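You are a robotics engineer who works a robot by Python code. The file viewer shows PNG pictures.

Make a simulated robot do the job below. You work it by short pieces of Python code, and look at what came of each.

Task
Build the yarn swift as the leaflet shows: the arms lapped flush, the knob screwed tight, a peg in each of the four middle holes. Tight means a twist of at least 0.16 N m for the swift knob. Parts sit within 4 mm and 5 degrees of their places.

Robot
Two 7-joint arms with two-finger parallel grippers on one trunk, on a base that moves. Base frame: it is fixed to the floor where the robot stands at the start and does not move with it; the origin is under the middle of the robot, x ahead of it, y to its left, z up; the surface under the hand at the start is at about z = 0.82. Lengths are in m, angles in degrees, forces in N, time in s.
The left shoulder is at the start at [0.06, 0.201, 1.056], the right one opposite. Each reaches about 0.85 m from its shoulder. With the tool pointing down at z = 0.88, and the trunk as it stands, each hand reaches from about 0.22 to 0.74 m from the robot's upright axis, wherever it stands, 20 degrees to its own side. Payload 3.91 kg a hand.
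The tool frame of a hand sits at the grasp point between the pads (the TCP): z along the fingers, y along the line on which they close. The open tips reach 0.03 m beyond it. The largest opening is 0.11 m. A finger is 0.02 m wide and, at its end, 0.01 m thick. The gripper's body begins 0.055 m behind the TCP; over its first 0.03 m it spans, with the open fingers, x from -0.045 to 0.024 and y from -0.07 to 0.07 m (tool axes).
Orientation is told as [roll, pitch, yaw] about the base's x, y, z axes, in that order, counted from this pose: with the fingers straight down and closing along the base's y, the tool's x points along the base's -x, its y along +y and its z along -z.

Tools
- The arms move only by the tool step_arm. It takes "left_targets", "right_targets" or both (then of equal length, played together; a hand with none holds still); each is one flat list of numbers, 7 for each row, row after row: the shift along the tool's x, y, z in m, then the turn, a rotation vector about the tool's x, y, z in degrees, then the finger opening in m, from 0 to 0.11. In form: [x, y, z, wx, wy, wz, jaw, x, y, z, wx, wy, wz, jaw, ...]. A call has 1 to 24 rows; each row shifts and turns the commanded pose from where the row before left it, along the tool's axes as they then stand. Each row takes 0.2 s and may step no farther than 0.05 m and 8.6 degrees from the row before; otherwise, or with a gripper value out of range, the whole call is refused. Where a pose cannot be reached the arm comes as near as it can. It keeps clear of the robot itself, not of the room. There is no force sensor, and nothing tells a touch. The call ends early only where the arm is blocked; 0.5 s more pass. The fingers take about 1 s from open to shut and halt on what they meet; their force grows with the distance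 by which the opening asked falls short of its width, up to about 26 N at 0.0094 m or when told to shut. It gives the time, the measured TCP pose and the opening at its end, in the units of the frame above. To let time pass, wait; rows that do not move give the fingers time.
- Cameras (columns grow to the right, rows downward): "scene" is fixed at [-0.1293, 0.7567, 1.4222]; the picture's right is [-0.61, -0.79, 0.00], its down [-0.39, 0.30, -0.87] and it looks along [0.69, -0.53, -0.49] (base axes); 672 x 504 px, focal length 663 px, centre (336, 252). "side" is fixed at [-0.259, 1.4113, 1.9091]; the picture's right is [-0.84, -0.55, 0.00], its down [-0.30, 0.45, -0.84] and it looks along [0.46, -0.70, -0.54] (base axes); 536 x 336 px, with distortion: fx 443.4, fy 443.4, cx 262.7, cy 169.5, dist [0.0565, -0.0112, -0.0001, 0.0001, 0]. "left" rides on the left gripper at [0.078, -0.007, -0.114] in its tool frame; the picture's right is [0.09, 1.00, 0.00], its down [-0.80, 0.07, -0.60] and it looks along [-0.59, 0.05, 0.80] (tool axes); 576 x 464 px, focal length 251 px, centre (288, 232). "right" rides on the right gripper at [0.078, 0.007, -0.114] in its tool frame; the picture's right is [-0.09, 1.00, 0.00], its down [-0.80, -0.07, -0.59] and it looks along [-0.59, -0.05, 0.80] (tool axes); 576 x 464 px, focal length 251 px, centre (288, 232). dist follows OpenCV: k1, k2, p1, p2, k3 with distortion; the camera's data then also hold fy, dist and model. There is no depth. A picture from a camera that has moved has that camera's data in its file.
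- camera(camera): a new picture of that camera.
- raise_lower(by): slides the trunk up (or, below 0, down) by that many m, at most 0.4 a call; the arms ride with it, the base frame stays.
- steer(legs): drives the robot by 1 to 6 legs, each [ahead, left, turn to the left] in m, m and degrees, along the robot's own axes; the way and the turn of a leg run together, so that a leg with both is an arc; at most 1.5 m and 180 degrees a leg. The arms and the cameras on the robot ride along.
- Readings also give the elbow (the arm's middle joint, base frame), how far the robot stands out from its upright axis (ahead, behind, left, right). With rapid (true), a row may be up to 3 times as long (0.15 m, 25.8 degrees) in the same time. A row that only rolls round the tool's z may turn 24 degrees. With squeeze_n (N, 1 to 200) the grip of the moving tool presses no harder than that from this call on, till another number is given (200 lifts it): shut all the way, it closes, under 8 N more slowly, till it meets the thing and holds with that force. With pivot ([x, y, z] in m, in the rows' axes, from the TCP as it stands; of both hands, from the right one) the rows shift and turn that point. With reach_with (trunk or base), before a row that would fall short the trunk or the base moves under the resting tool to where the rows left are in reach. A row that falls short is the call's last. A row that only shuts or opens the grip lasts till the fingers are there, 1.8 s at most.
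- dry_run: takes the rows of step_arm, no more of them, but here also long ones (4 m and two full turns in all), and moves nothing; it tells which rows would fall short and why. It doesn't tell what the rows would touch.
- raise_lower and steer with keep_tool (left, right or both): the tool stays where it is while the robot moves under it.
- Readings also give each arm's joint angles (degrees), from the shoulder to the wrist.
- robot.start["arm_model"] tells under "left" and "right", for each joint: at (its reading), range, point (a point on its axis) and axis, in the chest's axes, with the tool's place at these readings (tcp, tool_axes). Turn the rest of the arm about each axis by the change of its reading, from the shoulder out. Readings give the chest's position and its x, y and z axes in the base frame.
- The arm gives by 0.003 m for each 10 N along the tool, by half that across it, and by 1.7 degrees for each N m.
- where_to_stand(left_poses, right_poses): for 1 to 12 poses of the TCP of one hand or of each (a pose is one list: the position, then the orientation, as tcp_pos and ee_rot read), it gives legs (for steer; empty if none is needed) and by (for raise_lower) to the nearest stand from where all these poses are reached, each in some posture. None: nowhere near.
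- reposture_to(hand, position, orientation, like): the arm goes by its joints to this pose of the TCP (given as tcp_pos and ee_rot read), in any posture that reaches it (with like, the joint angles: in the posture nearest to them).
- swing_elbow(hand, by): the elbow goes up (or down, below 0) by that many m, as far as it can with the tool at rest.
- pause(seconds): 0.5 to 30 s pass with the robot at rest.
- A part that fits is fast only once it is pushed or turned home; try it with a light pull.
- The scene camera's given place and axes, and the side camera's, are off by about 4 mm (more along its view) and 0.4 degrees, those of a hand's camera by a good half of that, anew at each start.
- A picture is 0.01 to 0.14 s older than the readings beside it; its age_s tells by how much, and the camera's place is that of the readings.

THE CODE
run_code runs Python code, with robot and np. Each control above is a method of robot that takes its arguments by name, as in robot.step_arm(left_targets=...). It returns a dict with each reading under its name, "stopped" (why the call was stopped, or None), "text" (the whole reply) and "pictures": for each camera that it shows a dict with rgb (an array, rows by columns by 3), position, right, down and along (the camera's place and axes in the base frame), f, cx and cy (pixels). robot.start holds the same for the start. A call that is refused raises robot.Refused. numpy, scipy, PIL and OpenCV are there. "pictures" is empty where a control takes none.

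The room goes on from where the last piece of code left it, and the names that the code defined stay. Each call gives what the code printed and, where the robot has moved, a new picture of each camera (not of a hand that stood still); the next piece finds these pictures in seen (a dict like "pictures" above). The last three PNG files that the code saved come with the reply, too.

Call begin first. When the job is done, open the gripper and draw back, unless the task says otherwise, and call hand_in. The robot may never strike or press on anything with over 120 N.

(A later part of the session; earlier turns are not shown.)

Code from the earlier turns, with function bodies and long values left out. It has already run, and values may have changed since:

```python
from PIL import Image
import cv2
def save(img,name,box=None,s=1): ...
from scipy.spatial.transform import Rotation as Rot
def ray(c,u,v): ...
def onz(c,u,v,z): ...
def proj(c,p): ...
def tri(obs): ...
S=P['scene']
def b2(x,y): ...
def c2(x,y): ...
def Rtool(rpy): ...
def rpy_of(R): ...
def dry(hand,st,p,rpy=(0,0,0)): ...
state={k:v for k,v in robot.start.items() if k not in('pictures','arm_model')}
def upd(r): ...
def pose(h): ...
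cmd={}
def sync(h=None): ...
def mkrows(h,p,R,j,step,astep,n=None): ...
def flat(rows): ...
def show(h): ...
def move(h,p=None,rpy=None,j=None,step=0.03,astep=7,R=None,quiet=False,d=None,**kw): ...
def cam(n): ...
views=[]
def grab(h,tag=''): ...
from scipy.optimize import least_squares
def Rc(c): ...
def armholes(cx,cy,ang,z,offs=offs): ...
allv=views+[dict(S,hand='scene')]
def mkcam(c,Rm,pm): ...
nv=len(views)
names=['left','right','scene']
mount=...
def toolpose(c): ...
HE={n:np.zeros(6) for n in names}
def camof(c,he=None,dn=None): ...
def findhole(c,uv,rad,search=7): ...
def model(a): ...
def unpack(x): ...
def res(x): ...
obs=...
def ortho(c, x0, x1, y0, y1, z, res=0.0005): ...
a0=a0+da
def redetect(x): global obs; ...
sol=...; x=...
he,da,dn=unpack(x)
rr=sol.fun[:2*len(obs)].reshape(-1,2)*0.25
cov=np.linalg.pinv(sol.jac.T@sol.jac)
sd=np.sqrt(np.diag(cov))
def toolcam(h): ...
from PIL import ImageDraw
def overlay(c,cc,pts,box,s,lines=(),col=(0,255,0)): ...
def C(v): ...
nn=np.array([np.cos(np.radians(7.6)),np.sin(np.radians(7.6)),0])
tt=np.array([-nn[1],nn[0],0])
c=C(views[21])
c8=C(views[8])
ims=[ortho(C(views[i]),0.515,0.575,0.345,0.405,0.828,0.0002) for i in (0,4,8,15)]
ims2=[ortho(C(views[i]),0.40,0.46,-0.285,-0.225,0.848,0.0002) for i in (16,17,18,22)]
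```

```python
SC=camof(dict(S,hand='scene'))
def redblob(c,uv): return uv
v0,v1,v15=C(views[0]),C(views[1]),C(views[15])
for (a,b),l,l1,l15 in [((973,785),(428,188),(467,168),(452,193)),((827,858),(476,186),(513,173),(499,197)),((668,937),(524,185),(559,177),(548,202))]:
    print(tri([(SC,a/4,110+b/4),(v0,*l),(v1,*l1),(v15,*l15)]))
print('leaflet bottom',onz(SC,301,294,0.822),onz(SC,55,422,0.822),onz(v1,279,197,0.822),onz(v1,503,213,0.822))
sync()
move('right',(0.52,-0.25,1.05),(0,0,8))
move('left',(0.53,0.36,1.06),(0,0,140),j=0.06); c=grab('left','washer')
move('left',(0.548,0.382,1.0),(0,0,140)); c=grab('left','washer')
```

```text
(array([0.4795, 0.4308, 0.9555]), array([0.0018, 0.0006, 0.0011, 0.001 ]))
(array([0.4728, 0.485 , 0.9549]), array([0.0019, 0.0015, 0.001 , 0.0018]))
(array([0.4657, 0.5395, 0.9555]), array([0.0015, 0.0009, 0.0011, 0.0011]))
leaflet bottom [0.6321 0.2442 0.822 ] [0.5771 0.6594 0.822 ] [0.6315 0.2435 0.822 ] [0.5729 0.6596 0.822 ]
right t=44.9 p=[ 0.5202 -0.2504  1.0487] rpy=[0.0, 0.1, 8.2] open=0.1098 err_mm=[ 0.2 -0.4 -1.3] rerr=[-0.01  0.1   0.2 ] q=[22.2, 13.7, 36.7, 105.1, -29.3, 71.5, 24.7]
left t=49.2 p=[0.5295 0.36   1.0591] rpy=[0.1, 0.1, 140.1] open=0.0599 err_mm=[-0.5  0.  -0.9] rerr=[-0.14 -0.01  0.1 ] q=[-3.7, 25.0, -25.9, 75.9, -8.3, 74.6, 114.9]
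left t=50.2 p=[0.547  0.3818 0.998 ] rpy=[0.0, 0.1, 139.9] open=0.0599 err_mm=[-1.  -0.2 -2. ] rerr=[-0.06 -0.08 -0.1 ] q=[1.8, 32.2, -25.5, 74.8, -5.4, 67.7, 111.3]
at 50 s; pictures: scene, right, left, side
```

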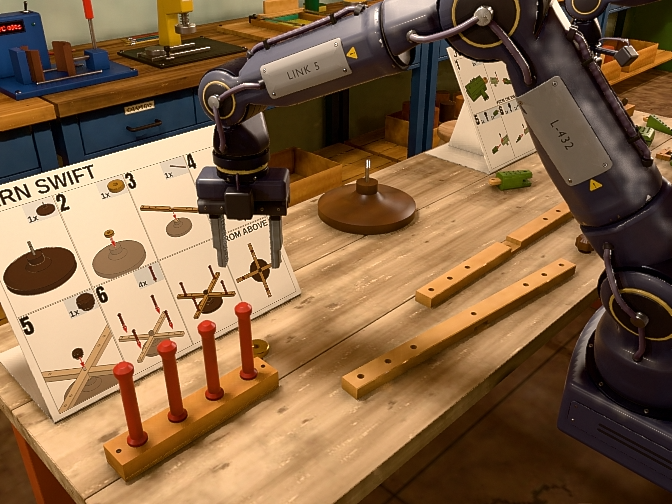

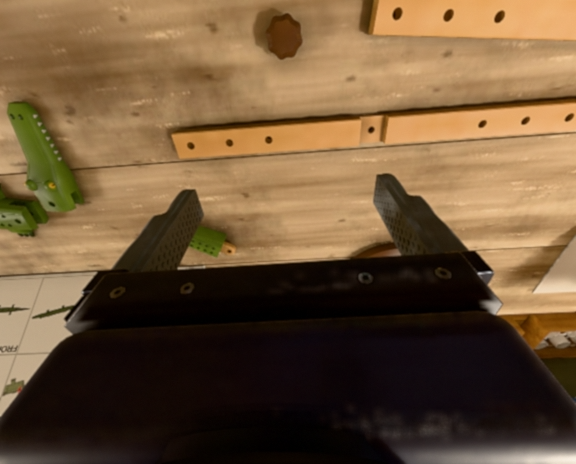

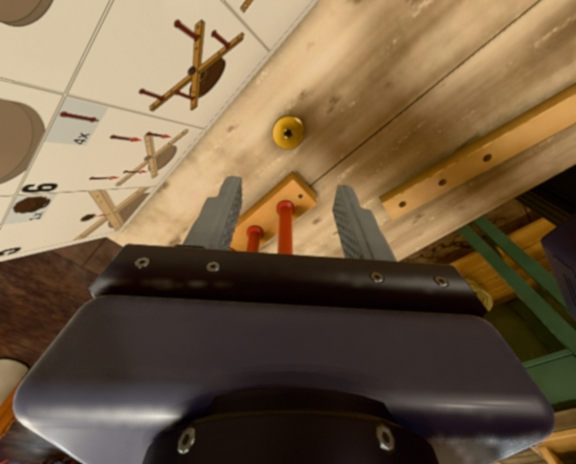

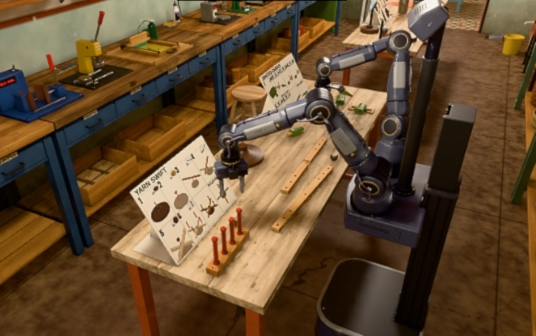

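```python
def boxlines(h,x0,x1,y0,y1,z0,z1):
    p,R=pose(h); P8=lambda x,y,z:p+R@np.array([x,y,z])
    L_=[[P8(x0,y0,z),P8(x1,y0,z),P8(x1,y1,z),P8(x0,y1,z),P8(x0,y0,z)] for z in (z0,z1)]
    return L_+[[P8(x,y,z0),P8(x,y,z1)] for x in (x0,x1) for y in (y0,y1)]
def scn(): 
    c=cam('scene'); c['hand']='scene'; return c
s=scn(); save(overlay(s,SC,[],(170,100,330,300),5,boxlines('left',-.045,.024,-.07,.07,-.055,-.085)),'a.png')
move('left',(0.548,0.382,0.93),(0,0,140)); c=grab('left','washer')
for v in views[-3:]:
    cc=C(v); uv=proj(cc,[0.548,0.382,0.828]); z=(np.array([0.548,0.382,0.828])-cc['position'])@cc['along']
    f=findhole(v,uv,0.004*250/z); print(uv,f, None if f is None else onz(cc,*f[0],0.828))
save(np.hstack([ortho(C(v),0.518,0.578,0.352,0.412,0.828,0.00015) for v in views[-3:]]),'b.png')
```

```text
left t=51.1 p=[0.5451 0.3816 0.9283] rpy=[0.0, 0.1, 139.9] open=0.0599 err_mm=[-2.9 -0.4 -1.7] rerr=[-0.06 -0.08 -0.1 ] q=[4.7, 37.5, -25.0, 79.3, -3.8, 57.5, 110.3]
[265.1215 119.7413] (array([266.5802, 119.4844]), np.float64(3.417855427107624)) [0.5472 0.3802 0.828 ]
[287.0957 133.9031] (array([288.731 , 133.3802]), np.float64(3.6131854131755543)) [0.5474 0.3802 0.828 ]
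[286.8732 155.5567] None None
at 51 s; pictures: scene, left, side, a.png, b.png
```

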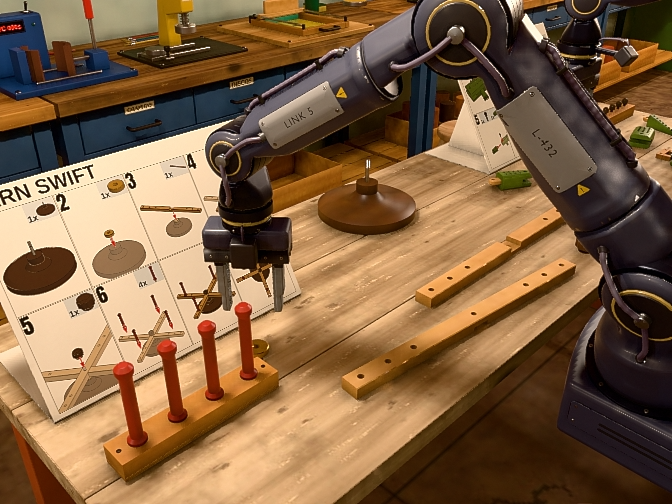

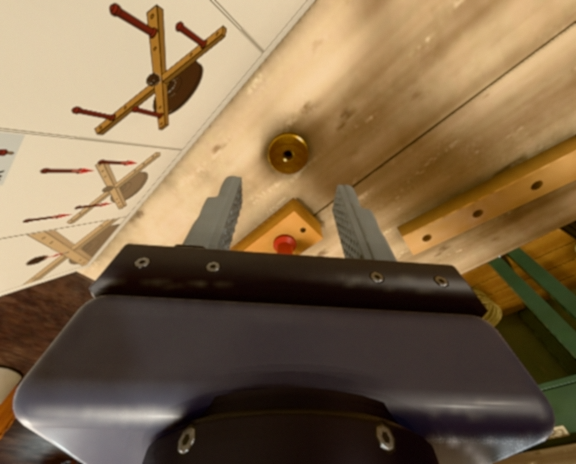

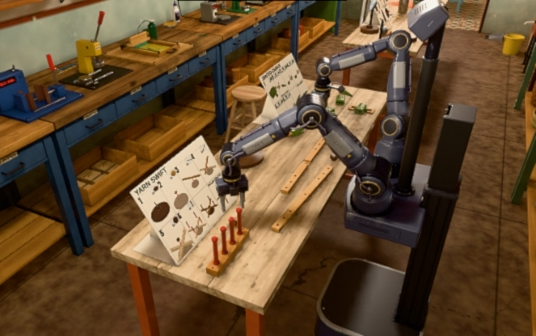

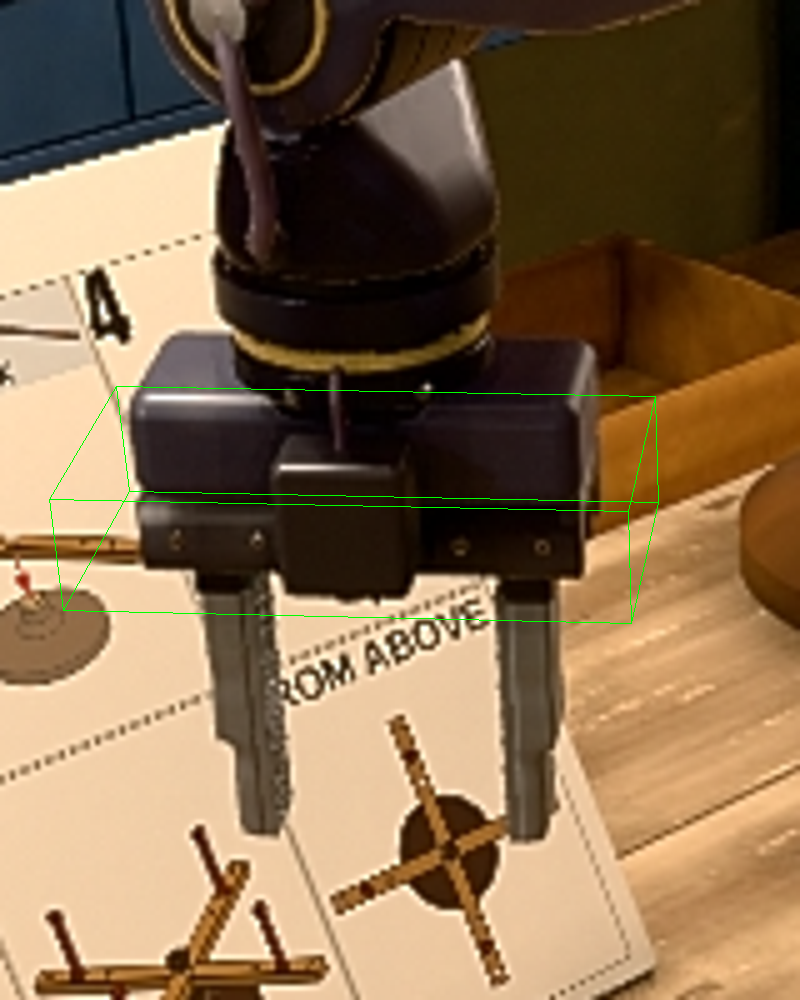

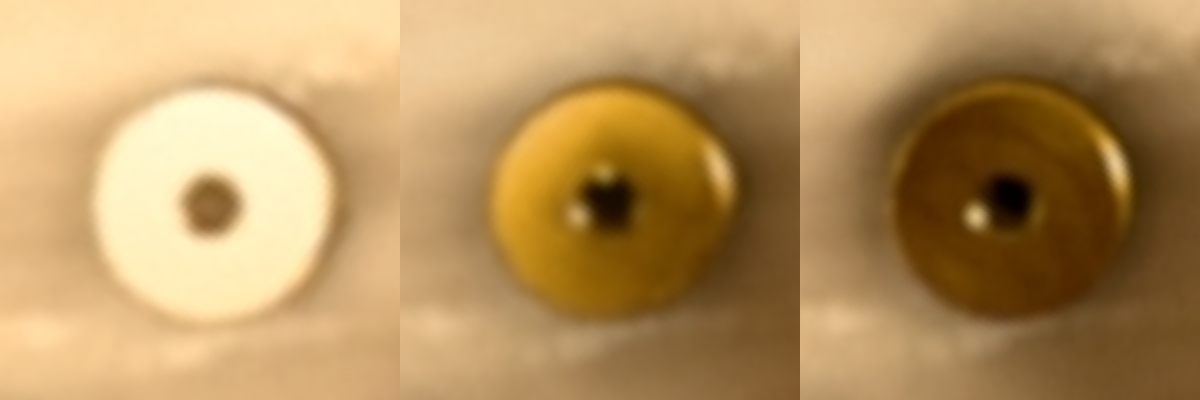

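```python
def meas(h,tag=''):
    c=grab(h,tag); c['tp']=toolpose(c); return c
def goto(h,p,rpy=None,R=None,tol=0.0007,n=2,**kw):
    p=np.array(p,float)
    if R is None: R=Rtool(rpy) if rpy is not None else cmd[h][1]
    if move(h,p,R=R,quiet=True,**kw) is None: return None
    for i in range(n+1):
        c=meas(h); pm,Rm=c['tp']; e=pm-p; re=Rot.from_matrix(Rm@R.T).as_rotvec(degrees=True)
        if (np.abs(e).max()<tol and np.abs(re).max()<0.25) or i==n: break
        cmd[h]=(pm,Rm); kw.pop('j',None)
        if move(h,p,R=R,quiet=True,**kw) is None: return None
    print(h,'at',pm,'err mm',np.round(e*1000,1),'rot',np.round(re,2),'tries',i,'open',state[h+'_opening'],'q',state[h+'_joint angles'])
    return c
c=goto('left',(0.5474,0.3802,0.875),(0,0,140),step=0.015)
save(ortho(C(c),0.518,0.578,0.352,0.412,0.828,0.00015),'b.png')
```

```text
left at [0.5477 0.3801 0.8747] err mm [ 0.3 -0.1 -0.3] rot [-0.22  0.03 -0.08] tries 2 open 0.0599 q [7.9, 42.7, -23.1, 80.6, -3.5, 50.8, 110.3]
at 53 s; pictures: scene, left, side, b.png
```

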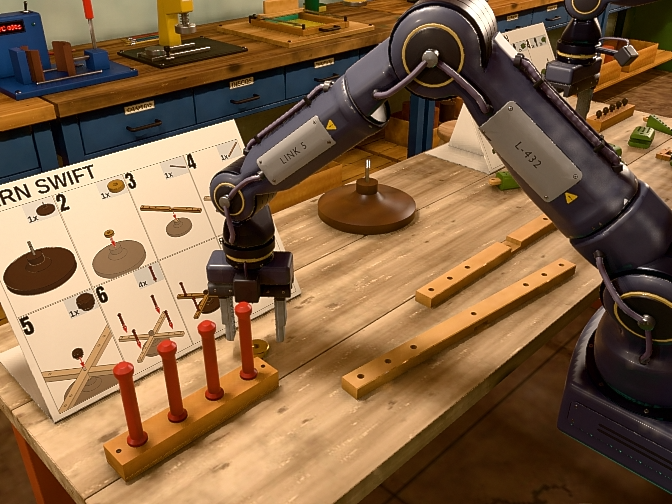

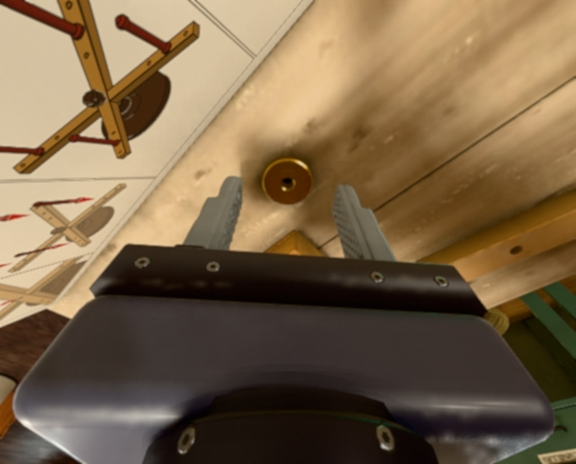

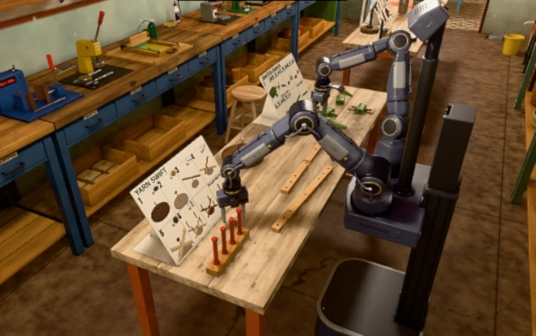

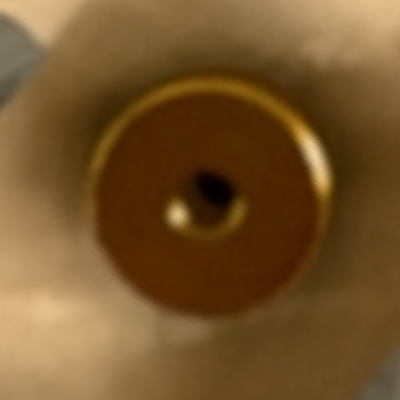

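```python
move('left',d=(0,0,0.8520-0.8747),step=0.008)
move('left',j=0.0,squeeze_n=20)
c=meas('left','wgrip'); print(c['tp'][0]); wg=c
move('left',d=(0,0,0.03),step=0.01)
c=meas('left','wlift')
save(np.hstack([wg['rgb'][130:250,220:360],c['rgb'][130:250,220:360]]),'a.png',s=5)
```

```text
left t=54.3 p=[0.5478 0.3804 0.8524] rpy=[0.2, 0.1, 139.9] open=0.0599 err_mm=[0.4 0.2 0.1] rerr=[-0.22  0.05 -0.1 ] q=[9.0, 45.0, -22.8, 80.7, -2.9, 48.2, 109.9]
left t=56.0 p=[0.5482 0.3802 0.8524] rpy=[0.1, -0.1, 139.9] open=0.0336 err_mm=[0.8 0.  0.1] rerr=[-0.01  0.14 -0.1 ] q=[8.7, 45.1, -23.0, 80.8, -3.0, 48.0, 110.1]
[0.5483 0.3798 0.8525]
left t=57.1 p=[0.5466 0.3803 0.8829] rpy=[0.1, -0.1, 139.9] open=0.0337 err_mm=[-0.8  0.1  0.6] rerr=[-0.01  0.14 -0.1 ] q=[7.0, 41.9, -23.8, 80.6, -3.5, 51.5, 110.4]
at 57 s; pictures: scene, left, side, a.png
```

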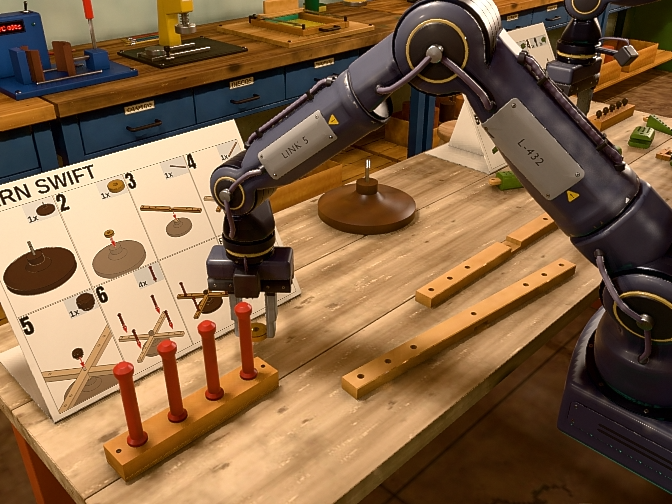

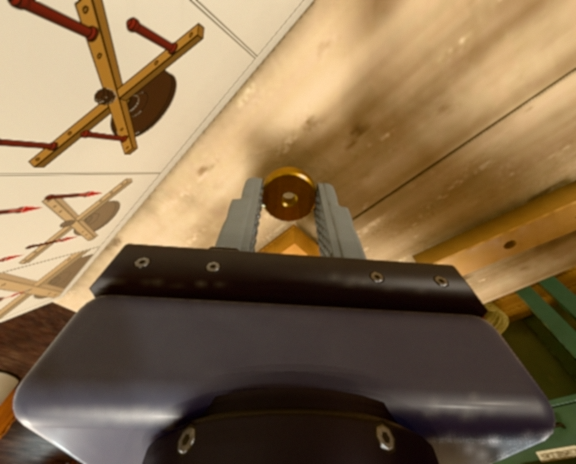

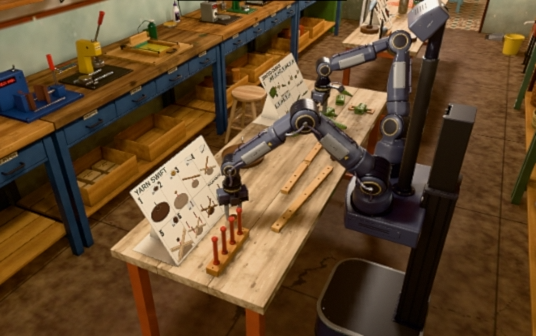

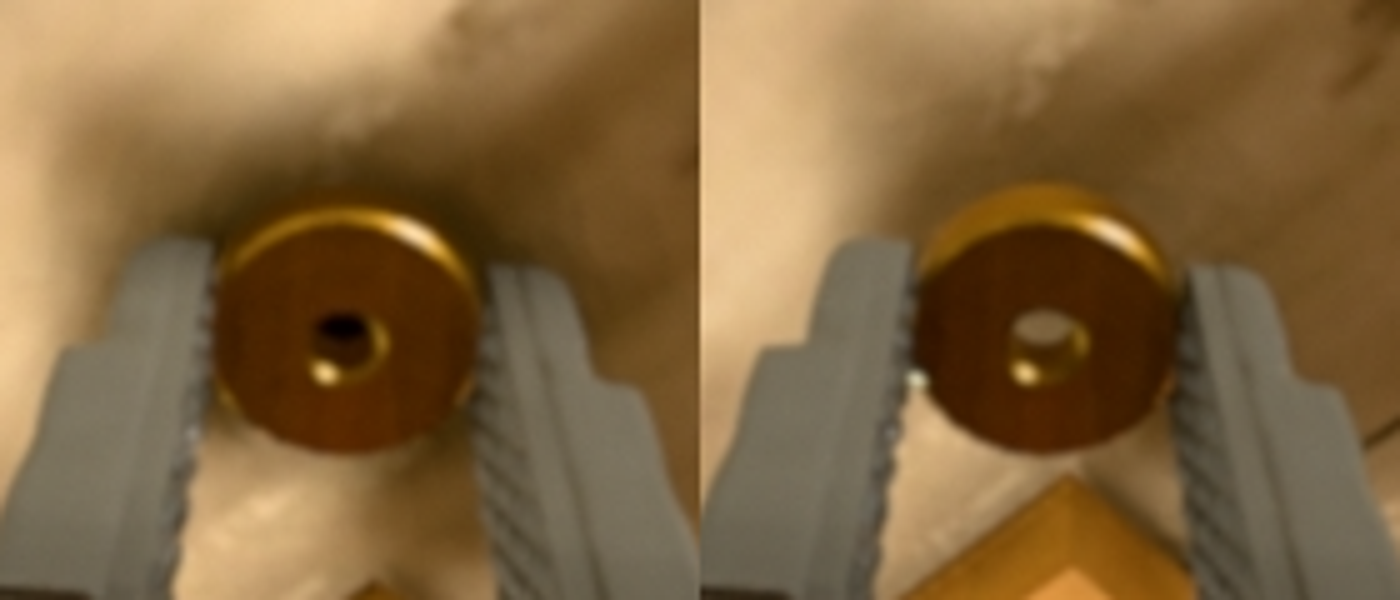

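```python
move('left',(0.5474,0.3802,1.02),step=0.025)
move('left',(0.50,0.18,1.04),(0,0,0))
r=upd(robot.raise_lower(by=0.085)); print(r['text']); sync()
```

```text
left t=58.7 p=[0.5458 0.3812 1.0228] rpy=[-0.1, 0.0, 139.9] open=0.0 err_mm=[-1.6  1.   2.8] rerr=[ 0.08 -0.06 -0.1 ] q=[0.3, 30.9, -26.1, 72.9, -5.8, 70.9, 111.8]
left t=63.0 p=[0.4997 0.1793 1.04  ] rpy=[0.2, 0.2, -0.3] open=0.0 err_mm=[-0.3 -0.7  0. ] rerr=[ 0.2  0.2 -0.3] q=[-6.8, 17.6, 1.7, 98.9, -22.2, 68.2, 9.9]
time: 64.6
left_tcp_pos: [0.5, 0.1812, 1.124]
left_ee_rot: [0.2, 0.2, -0.2]
left_opening: 0.0
left_joint angles: [-4.7, 17.7, 4.2, 98.8, -23.0, 68.5, 10.6]
left_elbow: [0.2129, 0.2319, 1.4461]
right_tcp_pos: [0.5202, -0.2505, 1.1341]
right_ee_rot: [0.0, 0.0, 8.5]
right_opening: 0.1098
right_joint angles: [23.1, 14.0, 37.8, 105.0, -29.6, 71.7, 24.8]
right_elbow: [0.2719, -0.4142, 1.4376]
trunk travel left (down, up): [-0.585, 0.005]
robot x, y, heading: [0.0913, -0.0879, 7.8]
stands out: [0.487, 0.287, 0.372, 0.418]
chest position: [0.0938, -0.0889, 1.1403]
chest axes: [[0.9915, 0.1299, -0.0017], [-0.1299, 0.9915, 0.0001], [0.0017, 0.0001, 1.0]]
at 65 s; pictures: scene, right, left, side
```

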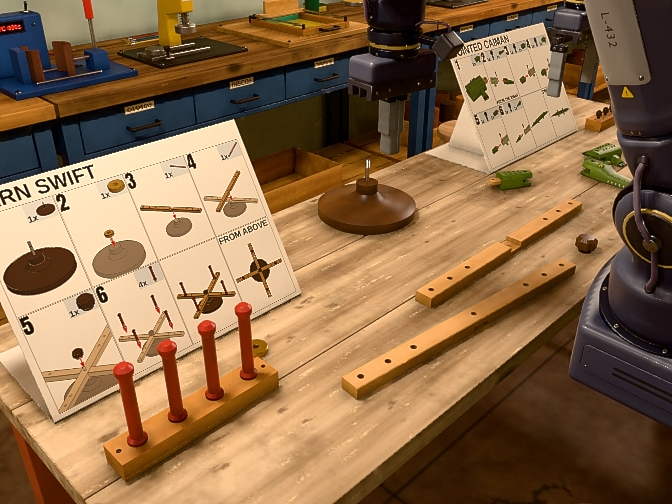

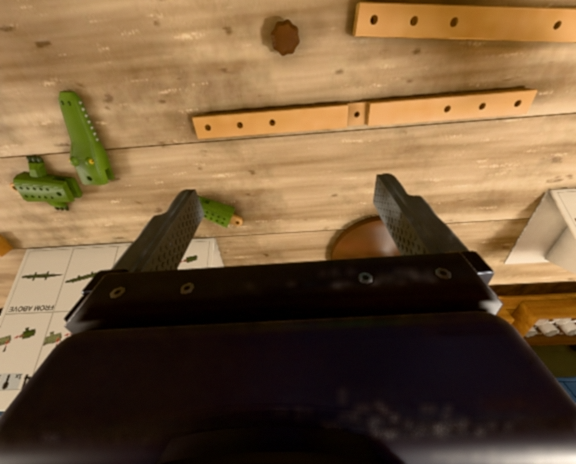

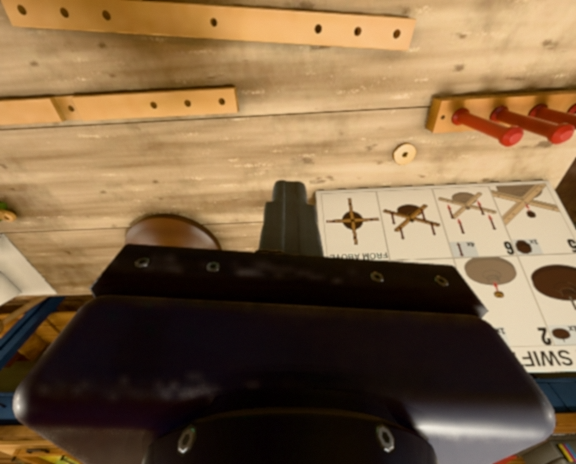

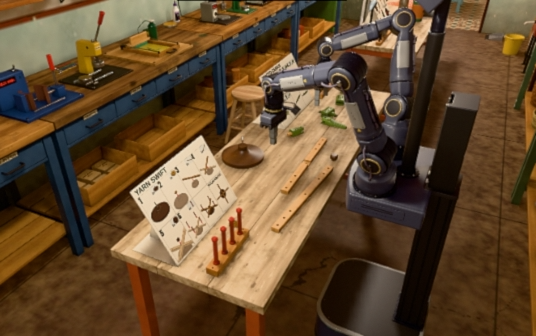

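```python
c=meas('left','w2'); print(onz(C(c),404,153,0.828))
w=onz(C(c),404,153,0.828)
move('left',(w[0],w[1],1.06),(0,0,140),j=0.06); c1=meas('left','w2')
move('left',(w[0],w[1],0.99),(0,0,140)); c2=meas('left','w2')
for v in (c,c1,c2):
    cc=C(v); uv=proj(cc,w); z=(w-cc['position'])@cc['along']
    f=findhole(v,uv,0.004*250/z); print(uv,f, None if f is None else onz(cc,*f[0],0.828))
save(np.hstack([ortho(C(v),w[0]-.03,w[0]+.03,w[1]-.03,w[1]+.03,0.828,0.00015)[:399,:399] for v in (c,c1,c2)]),'b.png')
save(scn()['rgb'],'a.png',(230,320,290,380),12)
```

```text
[0.5467 0.38   0.828 ]
left t=69.3 p=[0.545  0.3798 1.0605] rpy=[0.0, 0.2, 140.1] open=0.0601 err_mm=[-1.7 -0.2  0.5] rerr=[-0.13 -0.15  0.1 ] q=[1.6, 33.7, -26.4, 77.0, -4.5, 64.2, 111.3]
left t=70.5 p=[0.5464 0.3784 0.9909] rpy=[-0.1, 0.1, 140.1] open=0.0601 err_mm=[-0.3 -1.6  0.9] rerr=[ 0.01 -0.14  0.1 ] q=[4.9, 39.6, -25.7, 80.5, -2.6, 54.3, 109.8]
[404. 153.] (array([404.9742, 154.6587]), np.float64(2.4451815006641793)) [0.5493 0.3827 0.828 ]
[286.8036 121.318 ] (array([285.5427, 121.4614]), np.float64(3.4539702723192076)) [0.5475 0.3815 0.828 ]
[287.3526 137.2911] (array([285.8851, 135.8924]), np.float64(3.7544985053772564)) [0.5488 0.3805 0.828 ]
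at 70 s; pictures: scene, left, side, b.png, a.png
```

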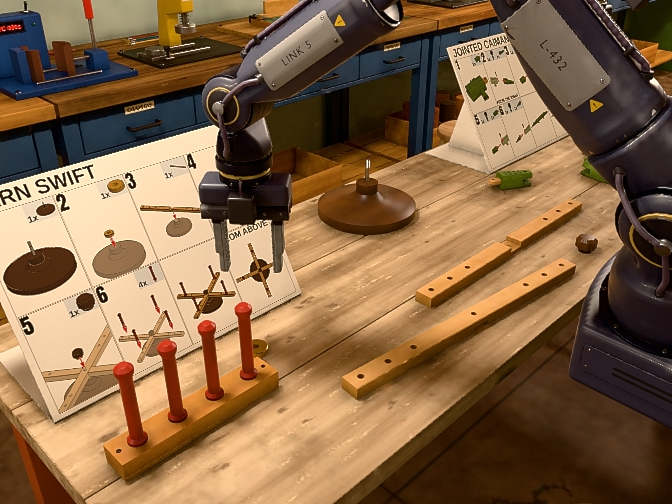

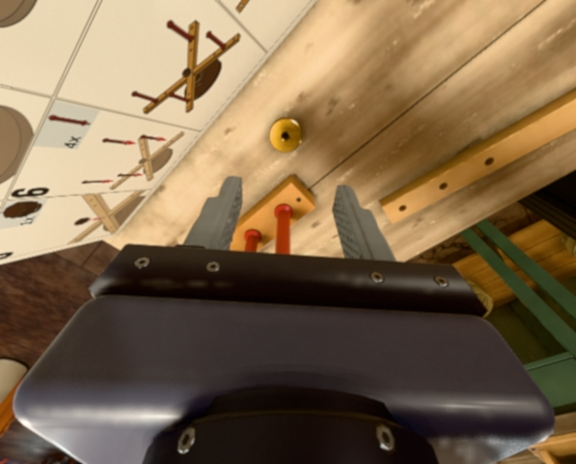

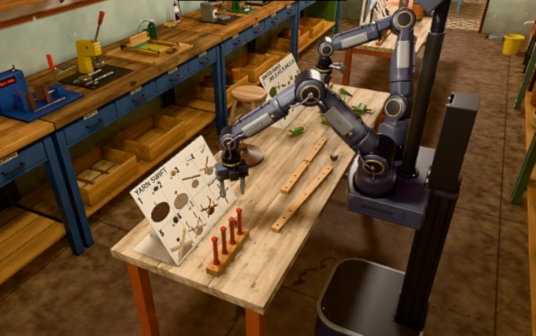

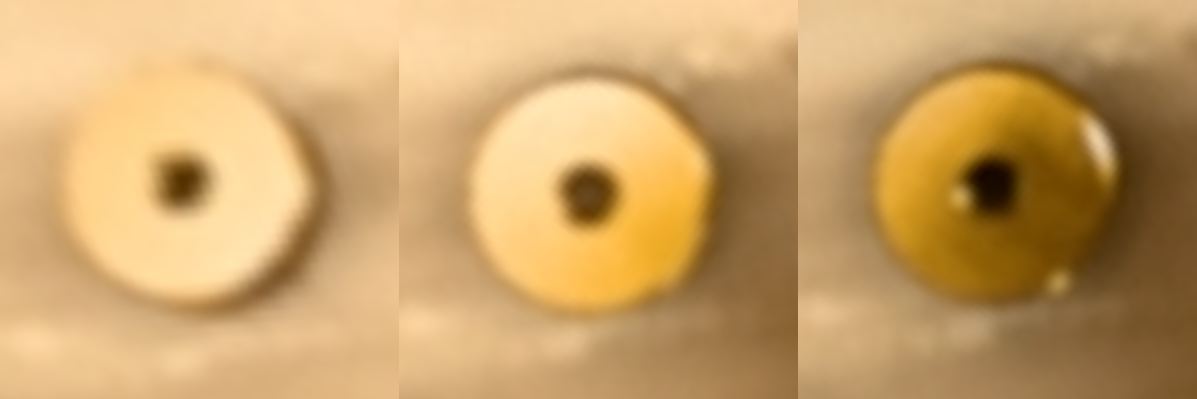

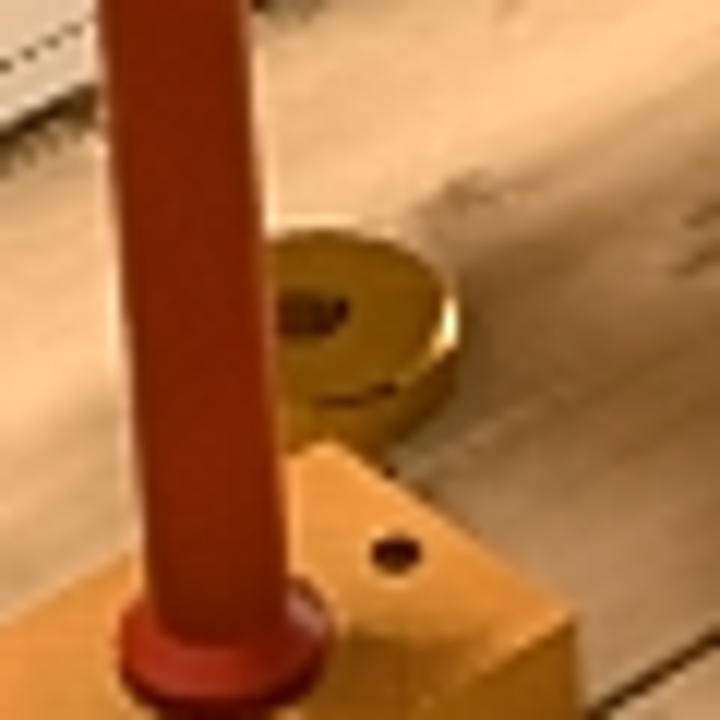

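```python
W=np.array([0.5483,0.3810,0.828])
c=goto('left',(W[0],W[1],0.87),(0,0,140),step=0.02)
save(ortho(C(c),W[0]-.03,W[0]+.03,W[1]-.03,W[1]+.03,0.828,0.00015),'b.png')
c=goto('left',(W[0],W[1],0.855),(0,0,140),step=0.008)
def patch_shift(a,b,box):
    x0,y0,x1,y1=box
    A=cv2.cvtColor(a['rgb'],cv2.COLOR_RGB2GRAY).astype(np.float32); B=cv2.cvtColor(b['rgb'],cv2.COLOR_RGB2GRAY).astype(np.float32)
    M=np.array([[1,0,x0],[0,1,y0]],np.float32)
    _,M=cv2.findTransformECC(A[y0:y1,x0:x1],B,M,cv2.MOTION_TRANSLATION,(3,60,1e-5),None,3)
    return M[:,2]-[x0,y0]
c0=c
for i in range(7):
    move('left',d=(0,0,-0.001),quiet=True); c=meas('left')
    print(round(cmd['left'][0][2],4),c['tp'][0],patch_shift(c0,c,(266,172,312,222)))
```

```text
left at [0.5496 0.3825 0.8693] err mm [ 1.3  1.5 -0.7] rot [-0.04 -0.13  0.08] tries 2 open 0.0601 q [12.5, 53.2, -21.7, 79.2, -1.3, 40.8, 108.9]
left at [0.5484 0.3817 0.8549] err mm [ 0.1  0.7 -0.1] rot [ 0.02 -0.07  0.08] tries 2 open 0.0601 q [13.2, 55.0, -21.5, 78.7, -1.0, 39.5, 108.7]
0.854 [0.5481 0.3814 0.854 ] [-0.3818  1.1656]
0.853 [0.5478 0.3819 0.8533] [-0.5637  1.1278]
0.852 [0.5487 0.3817 0.8519] [0.6264 2.6253]
0.851 [0.5479 0.3813 0.8508] [0.3803 2.4428]
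0.85 [0.548  0.381  0.8502] [-0.3142  3.7111]
0.849 [0.5479 0.3811 0.8499] [-0.1685  3.6646]
0.848 [0.5483 0.3815 0.8499] [0.6494 3.8439]
at 79 s; pictures: scene, left, side, b.png
```

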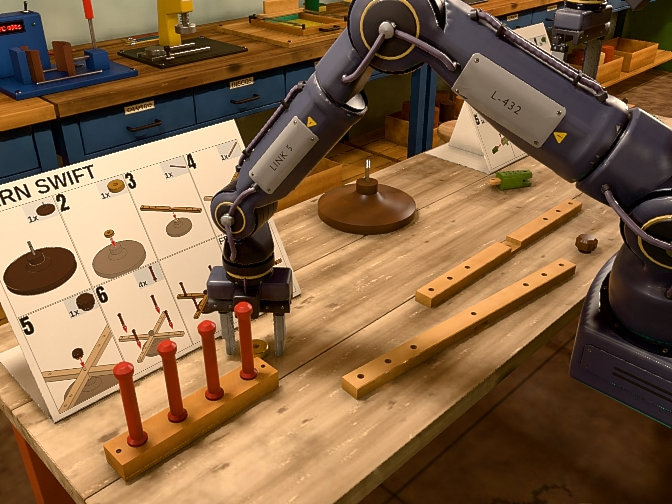

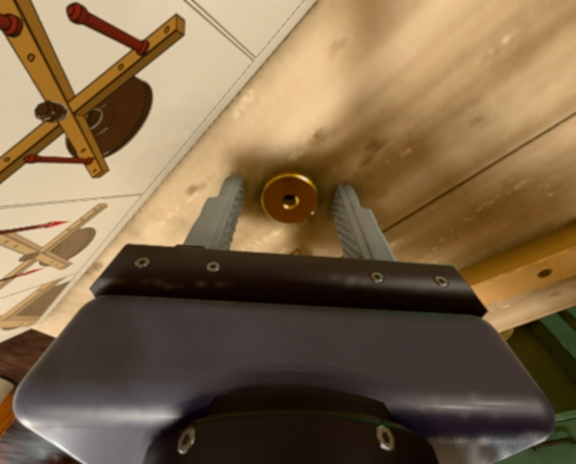

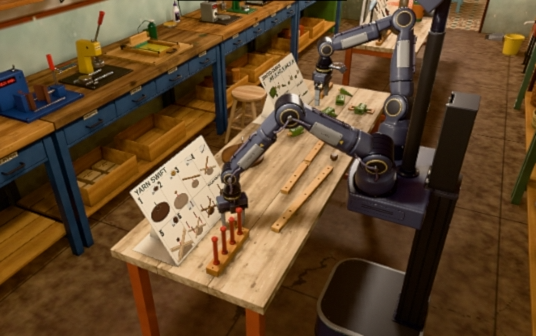

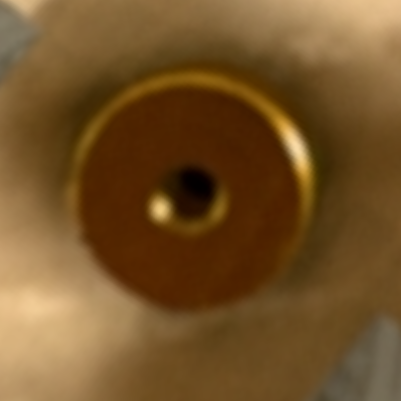

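```python
move('left',d=(0,0,0.0022))
move('left',j=0.0,squeeze_n=15)
g0=meas('left'); print(g0['tp'][0])
move('left',d=(0,0,0.006),step=0.003)
wb=(272,178,306,214)
for i in range(4):
    c=meas('left'); print(state['time'],state['left_opening'],c['tp'][0],patch_shift(g0,c,wb)); upd(robot.pause(seconds=1.5))
save(np.hstack([g0['rgb'][130:250,220:360],c['rgb'][130:250,220:360]]),'a.png',s=5)
```

```text
left t=78.9 p=[0.5494 0.3822 0.8511] rpy=[-0.1, 0.0, 140.1] open=0.0596 err_mm=[1.1 1.2 0.9] rerr=[ 0.08 -0.06  0.1 ] q=[13.5, 55.8, -21.4, 78.2, -0.8, 39.2, 108.5]
left t=80.7 p=[0.5493 0.3818 0.8512] rpy=[0.4, -0.1, 140.0] open=0.0342 err_mm=[1.  0.8 1. ] rerr=[-0.24  0.33  0.  ] q=[13.5, 55.9, -21.5, 78.1, -0.8, 39.6, 108.6]
[0.5487 0.3815 0.8503]
left t=81.4 p=[0.5481 0.3821 0.8556] rpy=[0.4, -0.1, 140.0] open=0.0342 err_mm=[-0.2  1.1 -0.6] rerr=[-0.24  0.33  0.  ] q=[13.1, 55.0, -21.6, 78.5, -0.8, 40.1, 108.6]
81.4 0.0342 [0.5482 0.3822 0.8556] [-0.0753 -0.0938]
82.9 0.0342 [0.5483 0.3822 0.8553] [-0.0637 -0.0952]
84.4 0.0342 [0.5483 0.3822 0.8553] [-0.0778 -0.1026]
85.9 0.0342 [0.5483 0.3822 0.8553] [-0.0843 -0.0856]
at 87 s; pictures: scene, left, side, a.png
```

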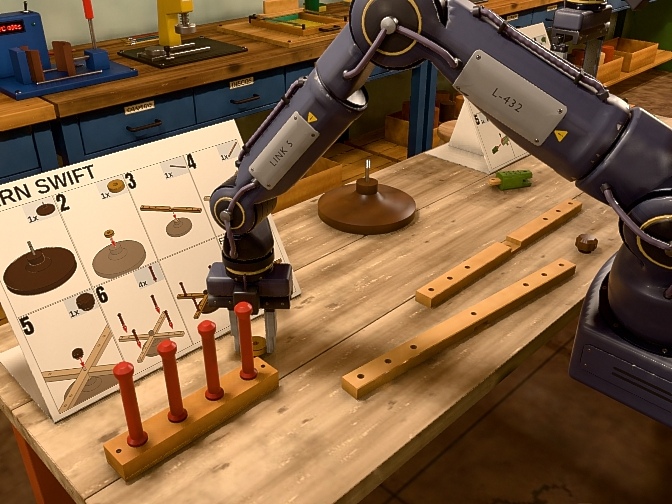

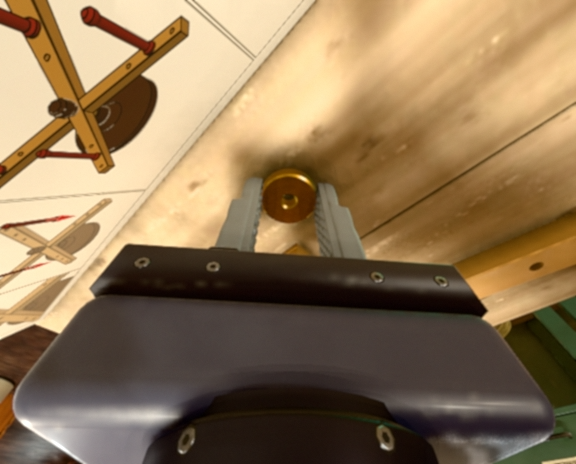

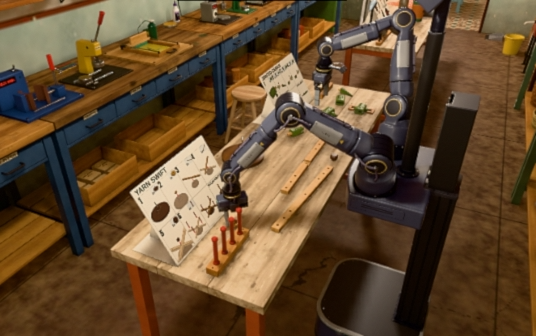

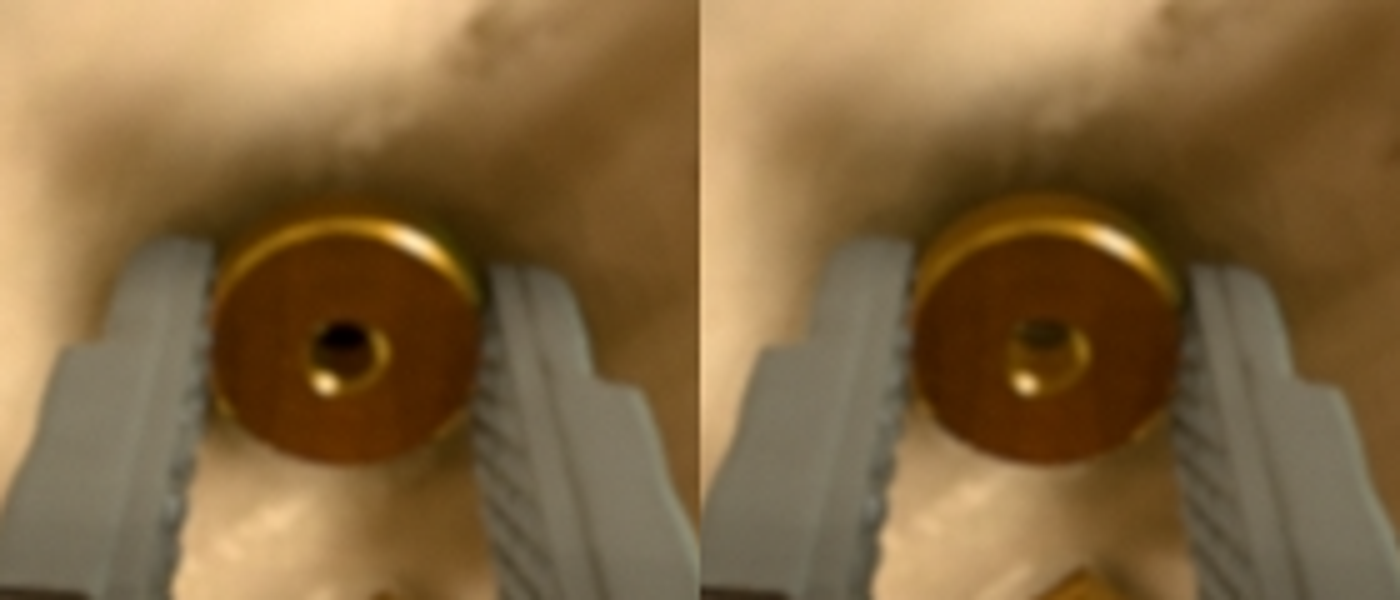

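```python
for dz in (0.015,0.03,0.04,0.04,0.04):
    move('left',d=(0,0,dz),step=0.008,quiet=True); c=meas('left')
    if state['left_opening']<0.03: print('lost'); break
    print(state['time'],state['left_opening'],c['tp'][0],patch_shift(g0,c,wb))
```

```text
88.2 0.0342 [0.5485 0.3824 0.8704] [-0.1545 -0.161 ]
89.3 0.0342 [0.5483 0.3821 0.9023] [ 2.9361 -9.416 ]
90.6 0.0342 [0.5481 0.3821 0.9416] [-0.0793 -0.3682]
92.0 0.0342 [0.5482 0.3815 0.9802] [ 2.9085 -8.9096]
93.4 0.0342 [0.5494 0.3825 1.0215] [-0.2369 -0.2457]
at 93 s; pictures: scene, left, side
```

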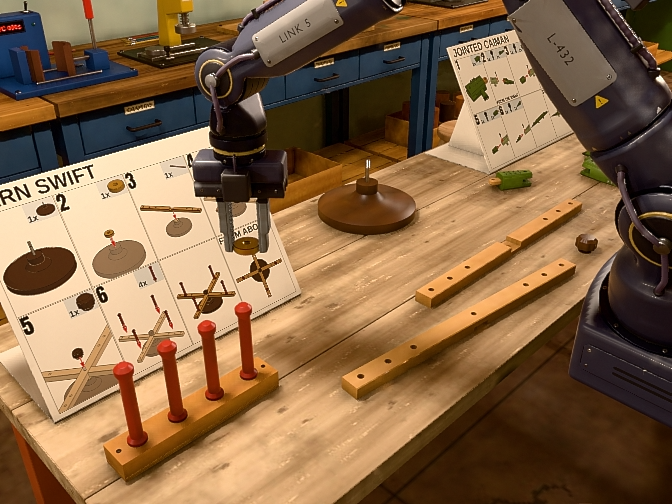

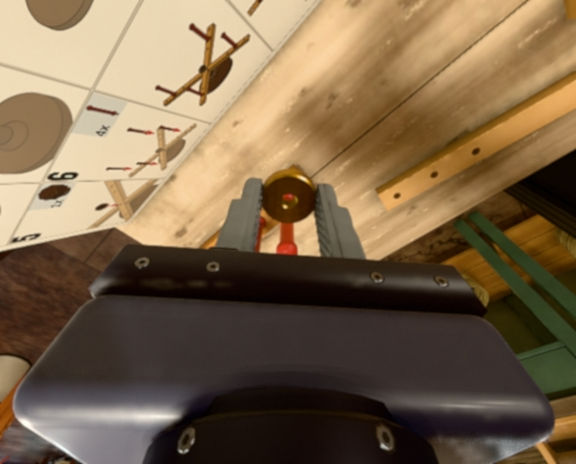

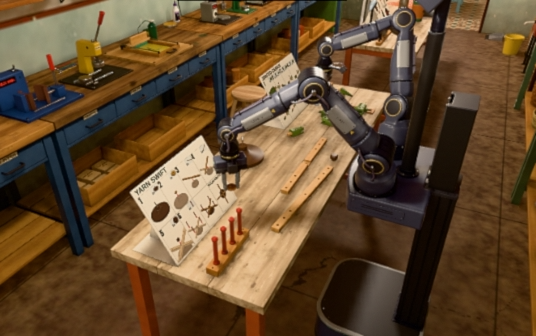

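```python
move('left',(0.52,0.26,1.0),(0,0,90),step=0.015,astep=6)
move('left',(0.50,0.17,0.97),(0,0,-10),step=0.015,astep=6)
move('right',(0.52,-0.20,0.97),(0,0,130))
move('right',(0.50,-0.14,0.90),(0,20,185))
c=meas('right','torso'); save(c['rgb'],'a.png',s=2)
```

```text
left t=95.7 p=[0.5207 0.2606 1.0003] rpy=[0.3, -0.1, 89.8] open=0.0342 err_mm=[0.7 0.6 0.3] rerr=[ 0.1  0.3 -0.2] q=[-2.4, 31.4, -14.8, 98.7, -16.4, 48.3, 83.0]
left t=99.7 p=[0.4996 0.1706 0.9692] rpy=[-0.1, 0.3, -10.2] open=0.0342 err_mm=[-0.4  0.6 -0.8] rerr=[-0.05  0.31 -0.2 ] q=[3.2, 33.7, 5.8, 108.8, -34.7, 44.0, 10.5]
right t=103.8 p=[ 0.5208 -0.2015  0.9706] rpy=[0.0, 0.1, 129.7] open=0.1098 err_mm=[ 0.8 -1.5  0.6] rerr=[-0.08 -0.06 -0.3 ] q=[28.5, 42.4, 46.6, 114.7, -61.9, 58.9, -65.6]
right t=106.0 p=[ 0.501  -0.1398  0.9008] rpy=[0.0, 19.9, -175.3] open=0.1098 err_mm=[1.  0.2 0.8] rerr=[-0.01  0.1  -0.3 ] q=[14.4, 54.6, 35.3, 127.3, -108.7, 52.4, -70.7]
at 106 s; pictures: scene, right, left, side, a.png
```

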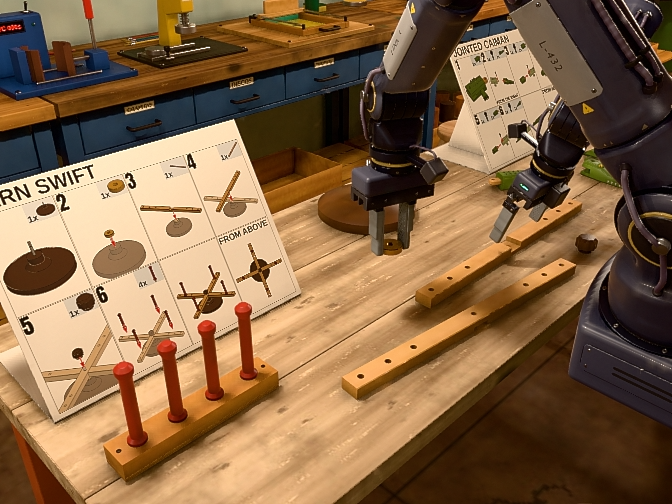

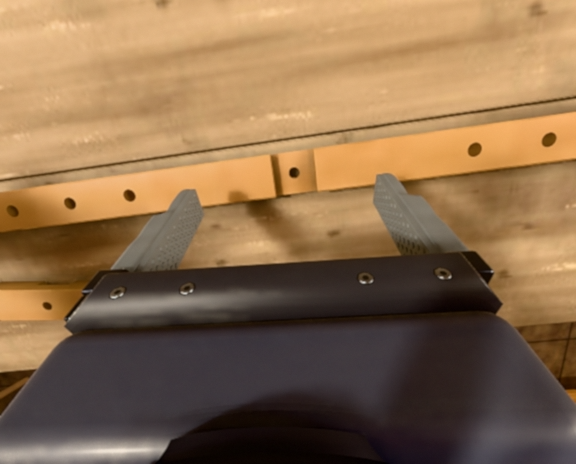

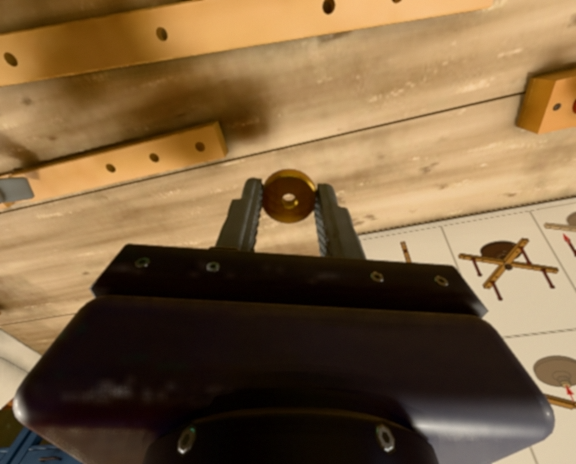

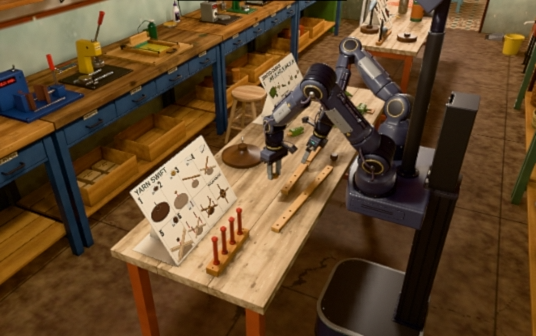

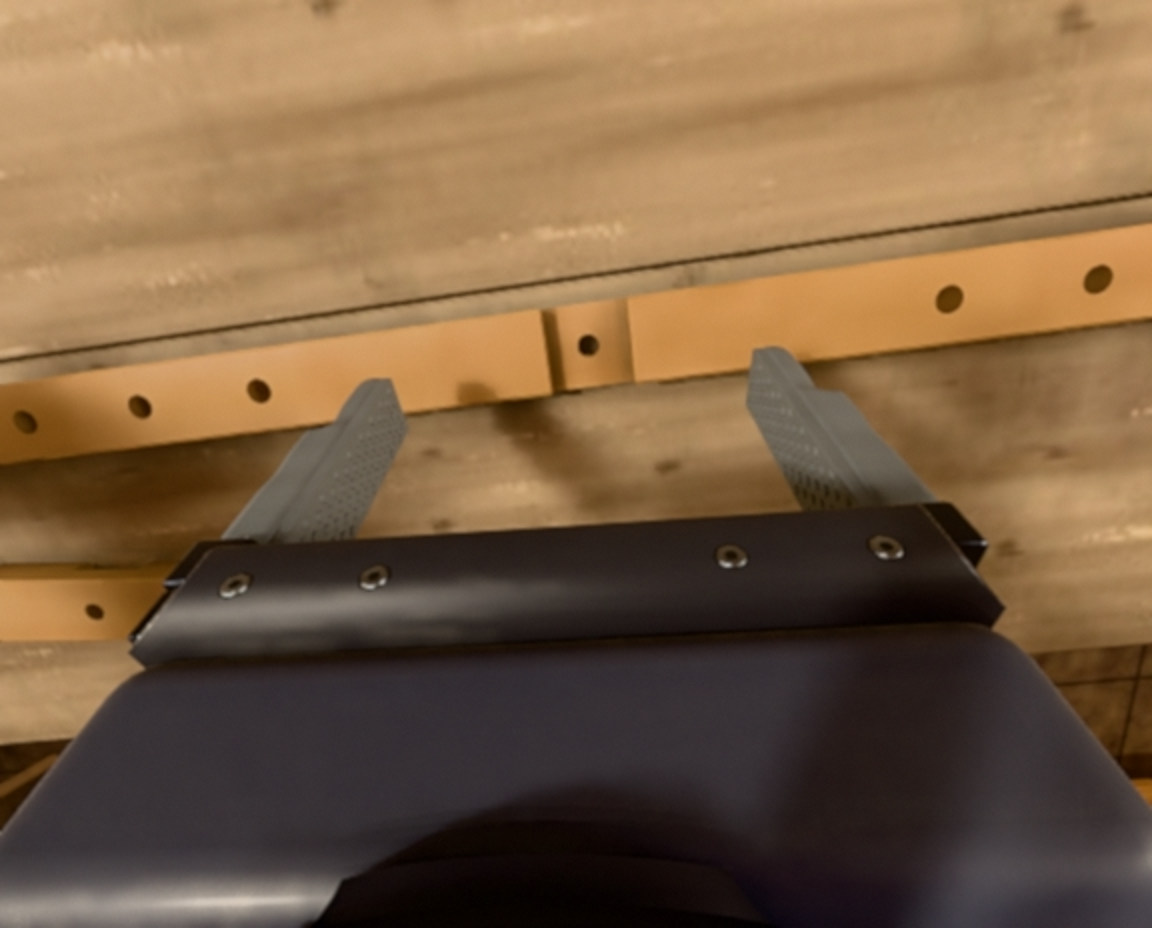

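```python
move('right',(0.50,-0.16,0.94),(0,0,185))
print(dry('right',state,(0.46,-0.16,0.89),(0,-35,185))['text'])
move('right',(0.46,-0.16,0.89),(0,-35,185))
c=meas('right','torso'); cc=C(c); print(cc['position'])
rb=np.array([*state['robot x, y, heading'][:2],0])
ls=[[rb+nn*0.175+tt*t+[0,0,z] for t in (-.1,.1)] for z in (0.82,0.85,0.88,0.91)]
save(overlay(c,cc,[],(0,0,576,300),2.5,ls),'a.png')
```

```text
right t=107.1 p=[ 0.5012 -0.1594  0.9417] rpy=[0.1, -0.2, -175.3] open=0.1098 err_mm=[1.2 0.6 1.7] rerr=[-0.12  0.19 -0.3 ] q=[21.3, 48.6, 43.4, 116.6, -67.9, 56.4, -109.1]
every row is in reach
right t=108.4 p=[ 0.462  -0.1601  0.8918] rpy=[-0.2, -34.9, -175.2] open=0.1098 err_mm=[ 2.  -0.1  1.8] rerr=[ 0.17 -0.09 -0.31] q=[22.9, 67.1, 40.6, 98.1, -46.4, 77.1, -127.7]
[ 0.5895 -0.1585  0.9405]
at 108 s; pictures: scene, right, side, a.png
```

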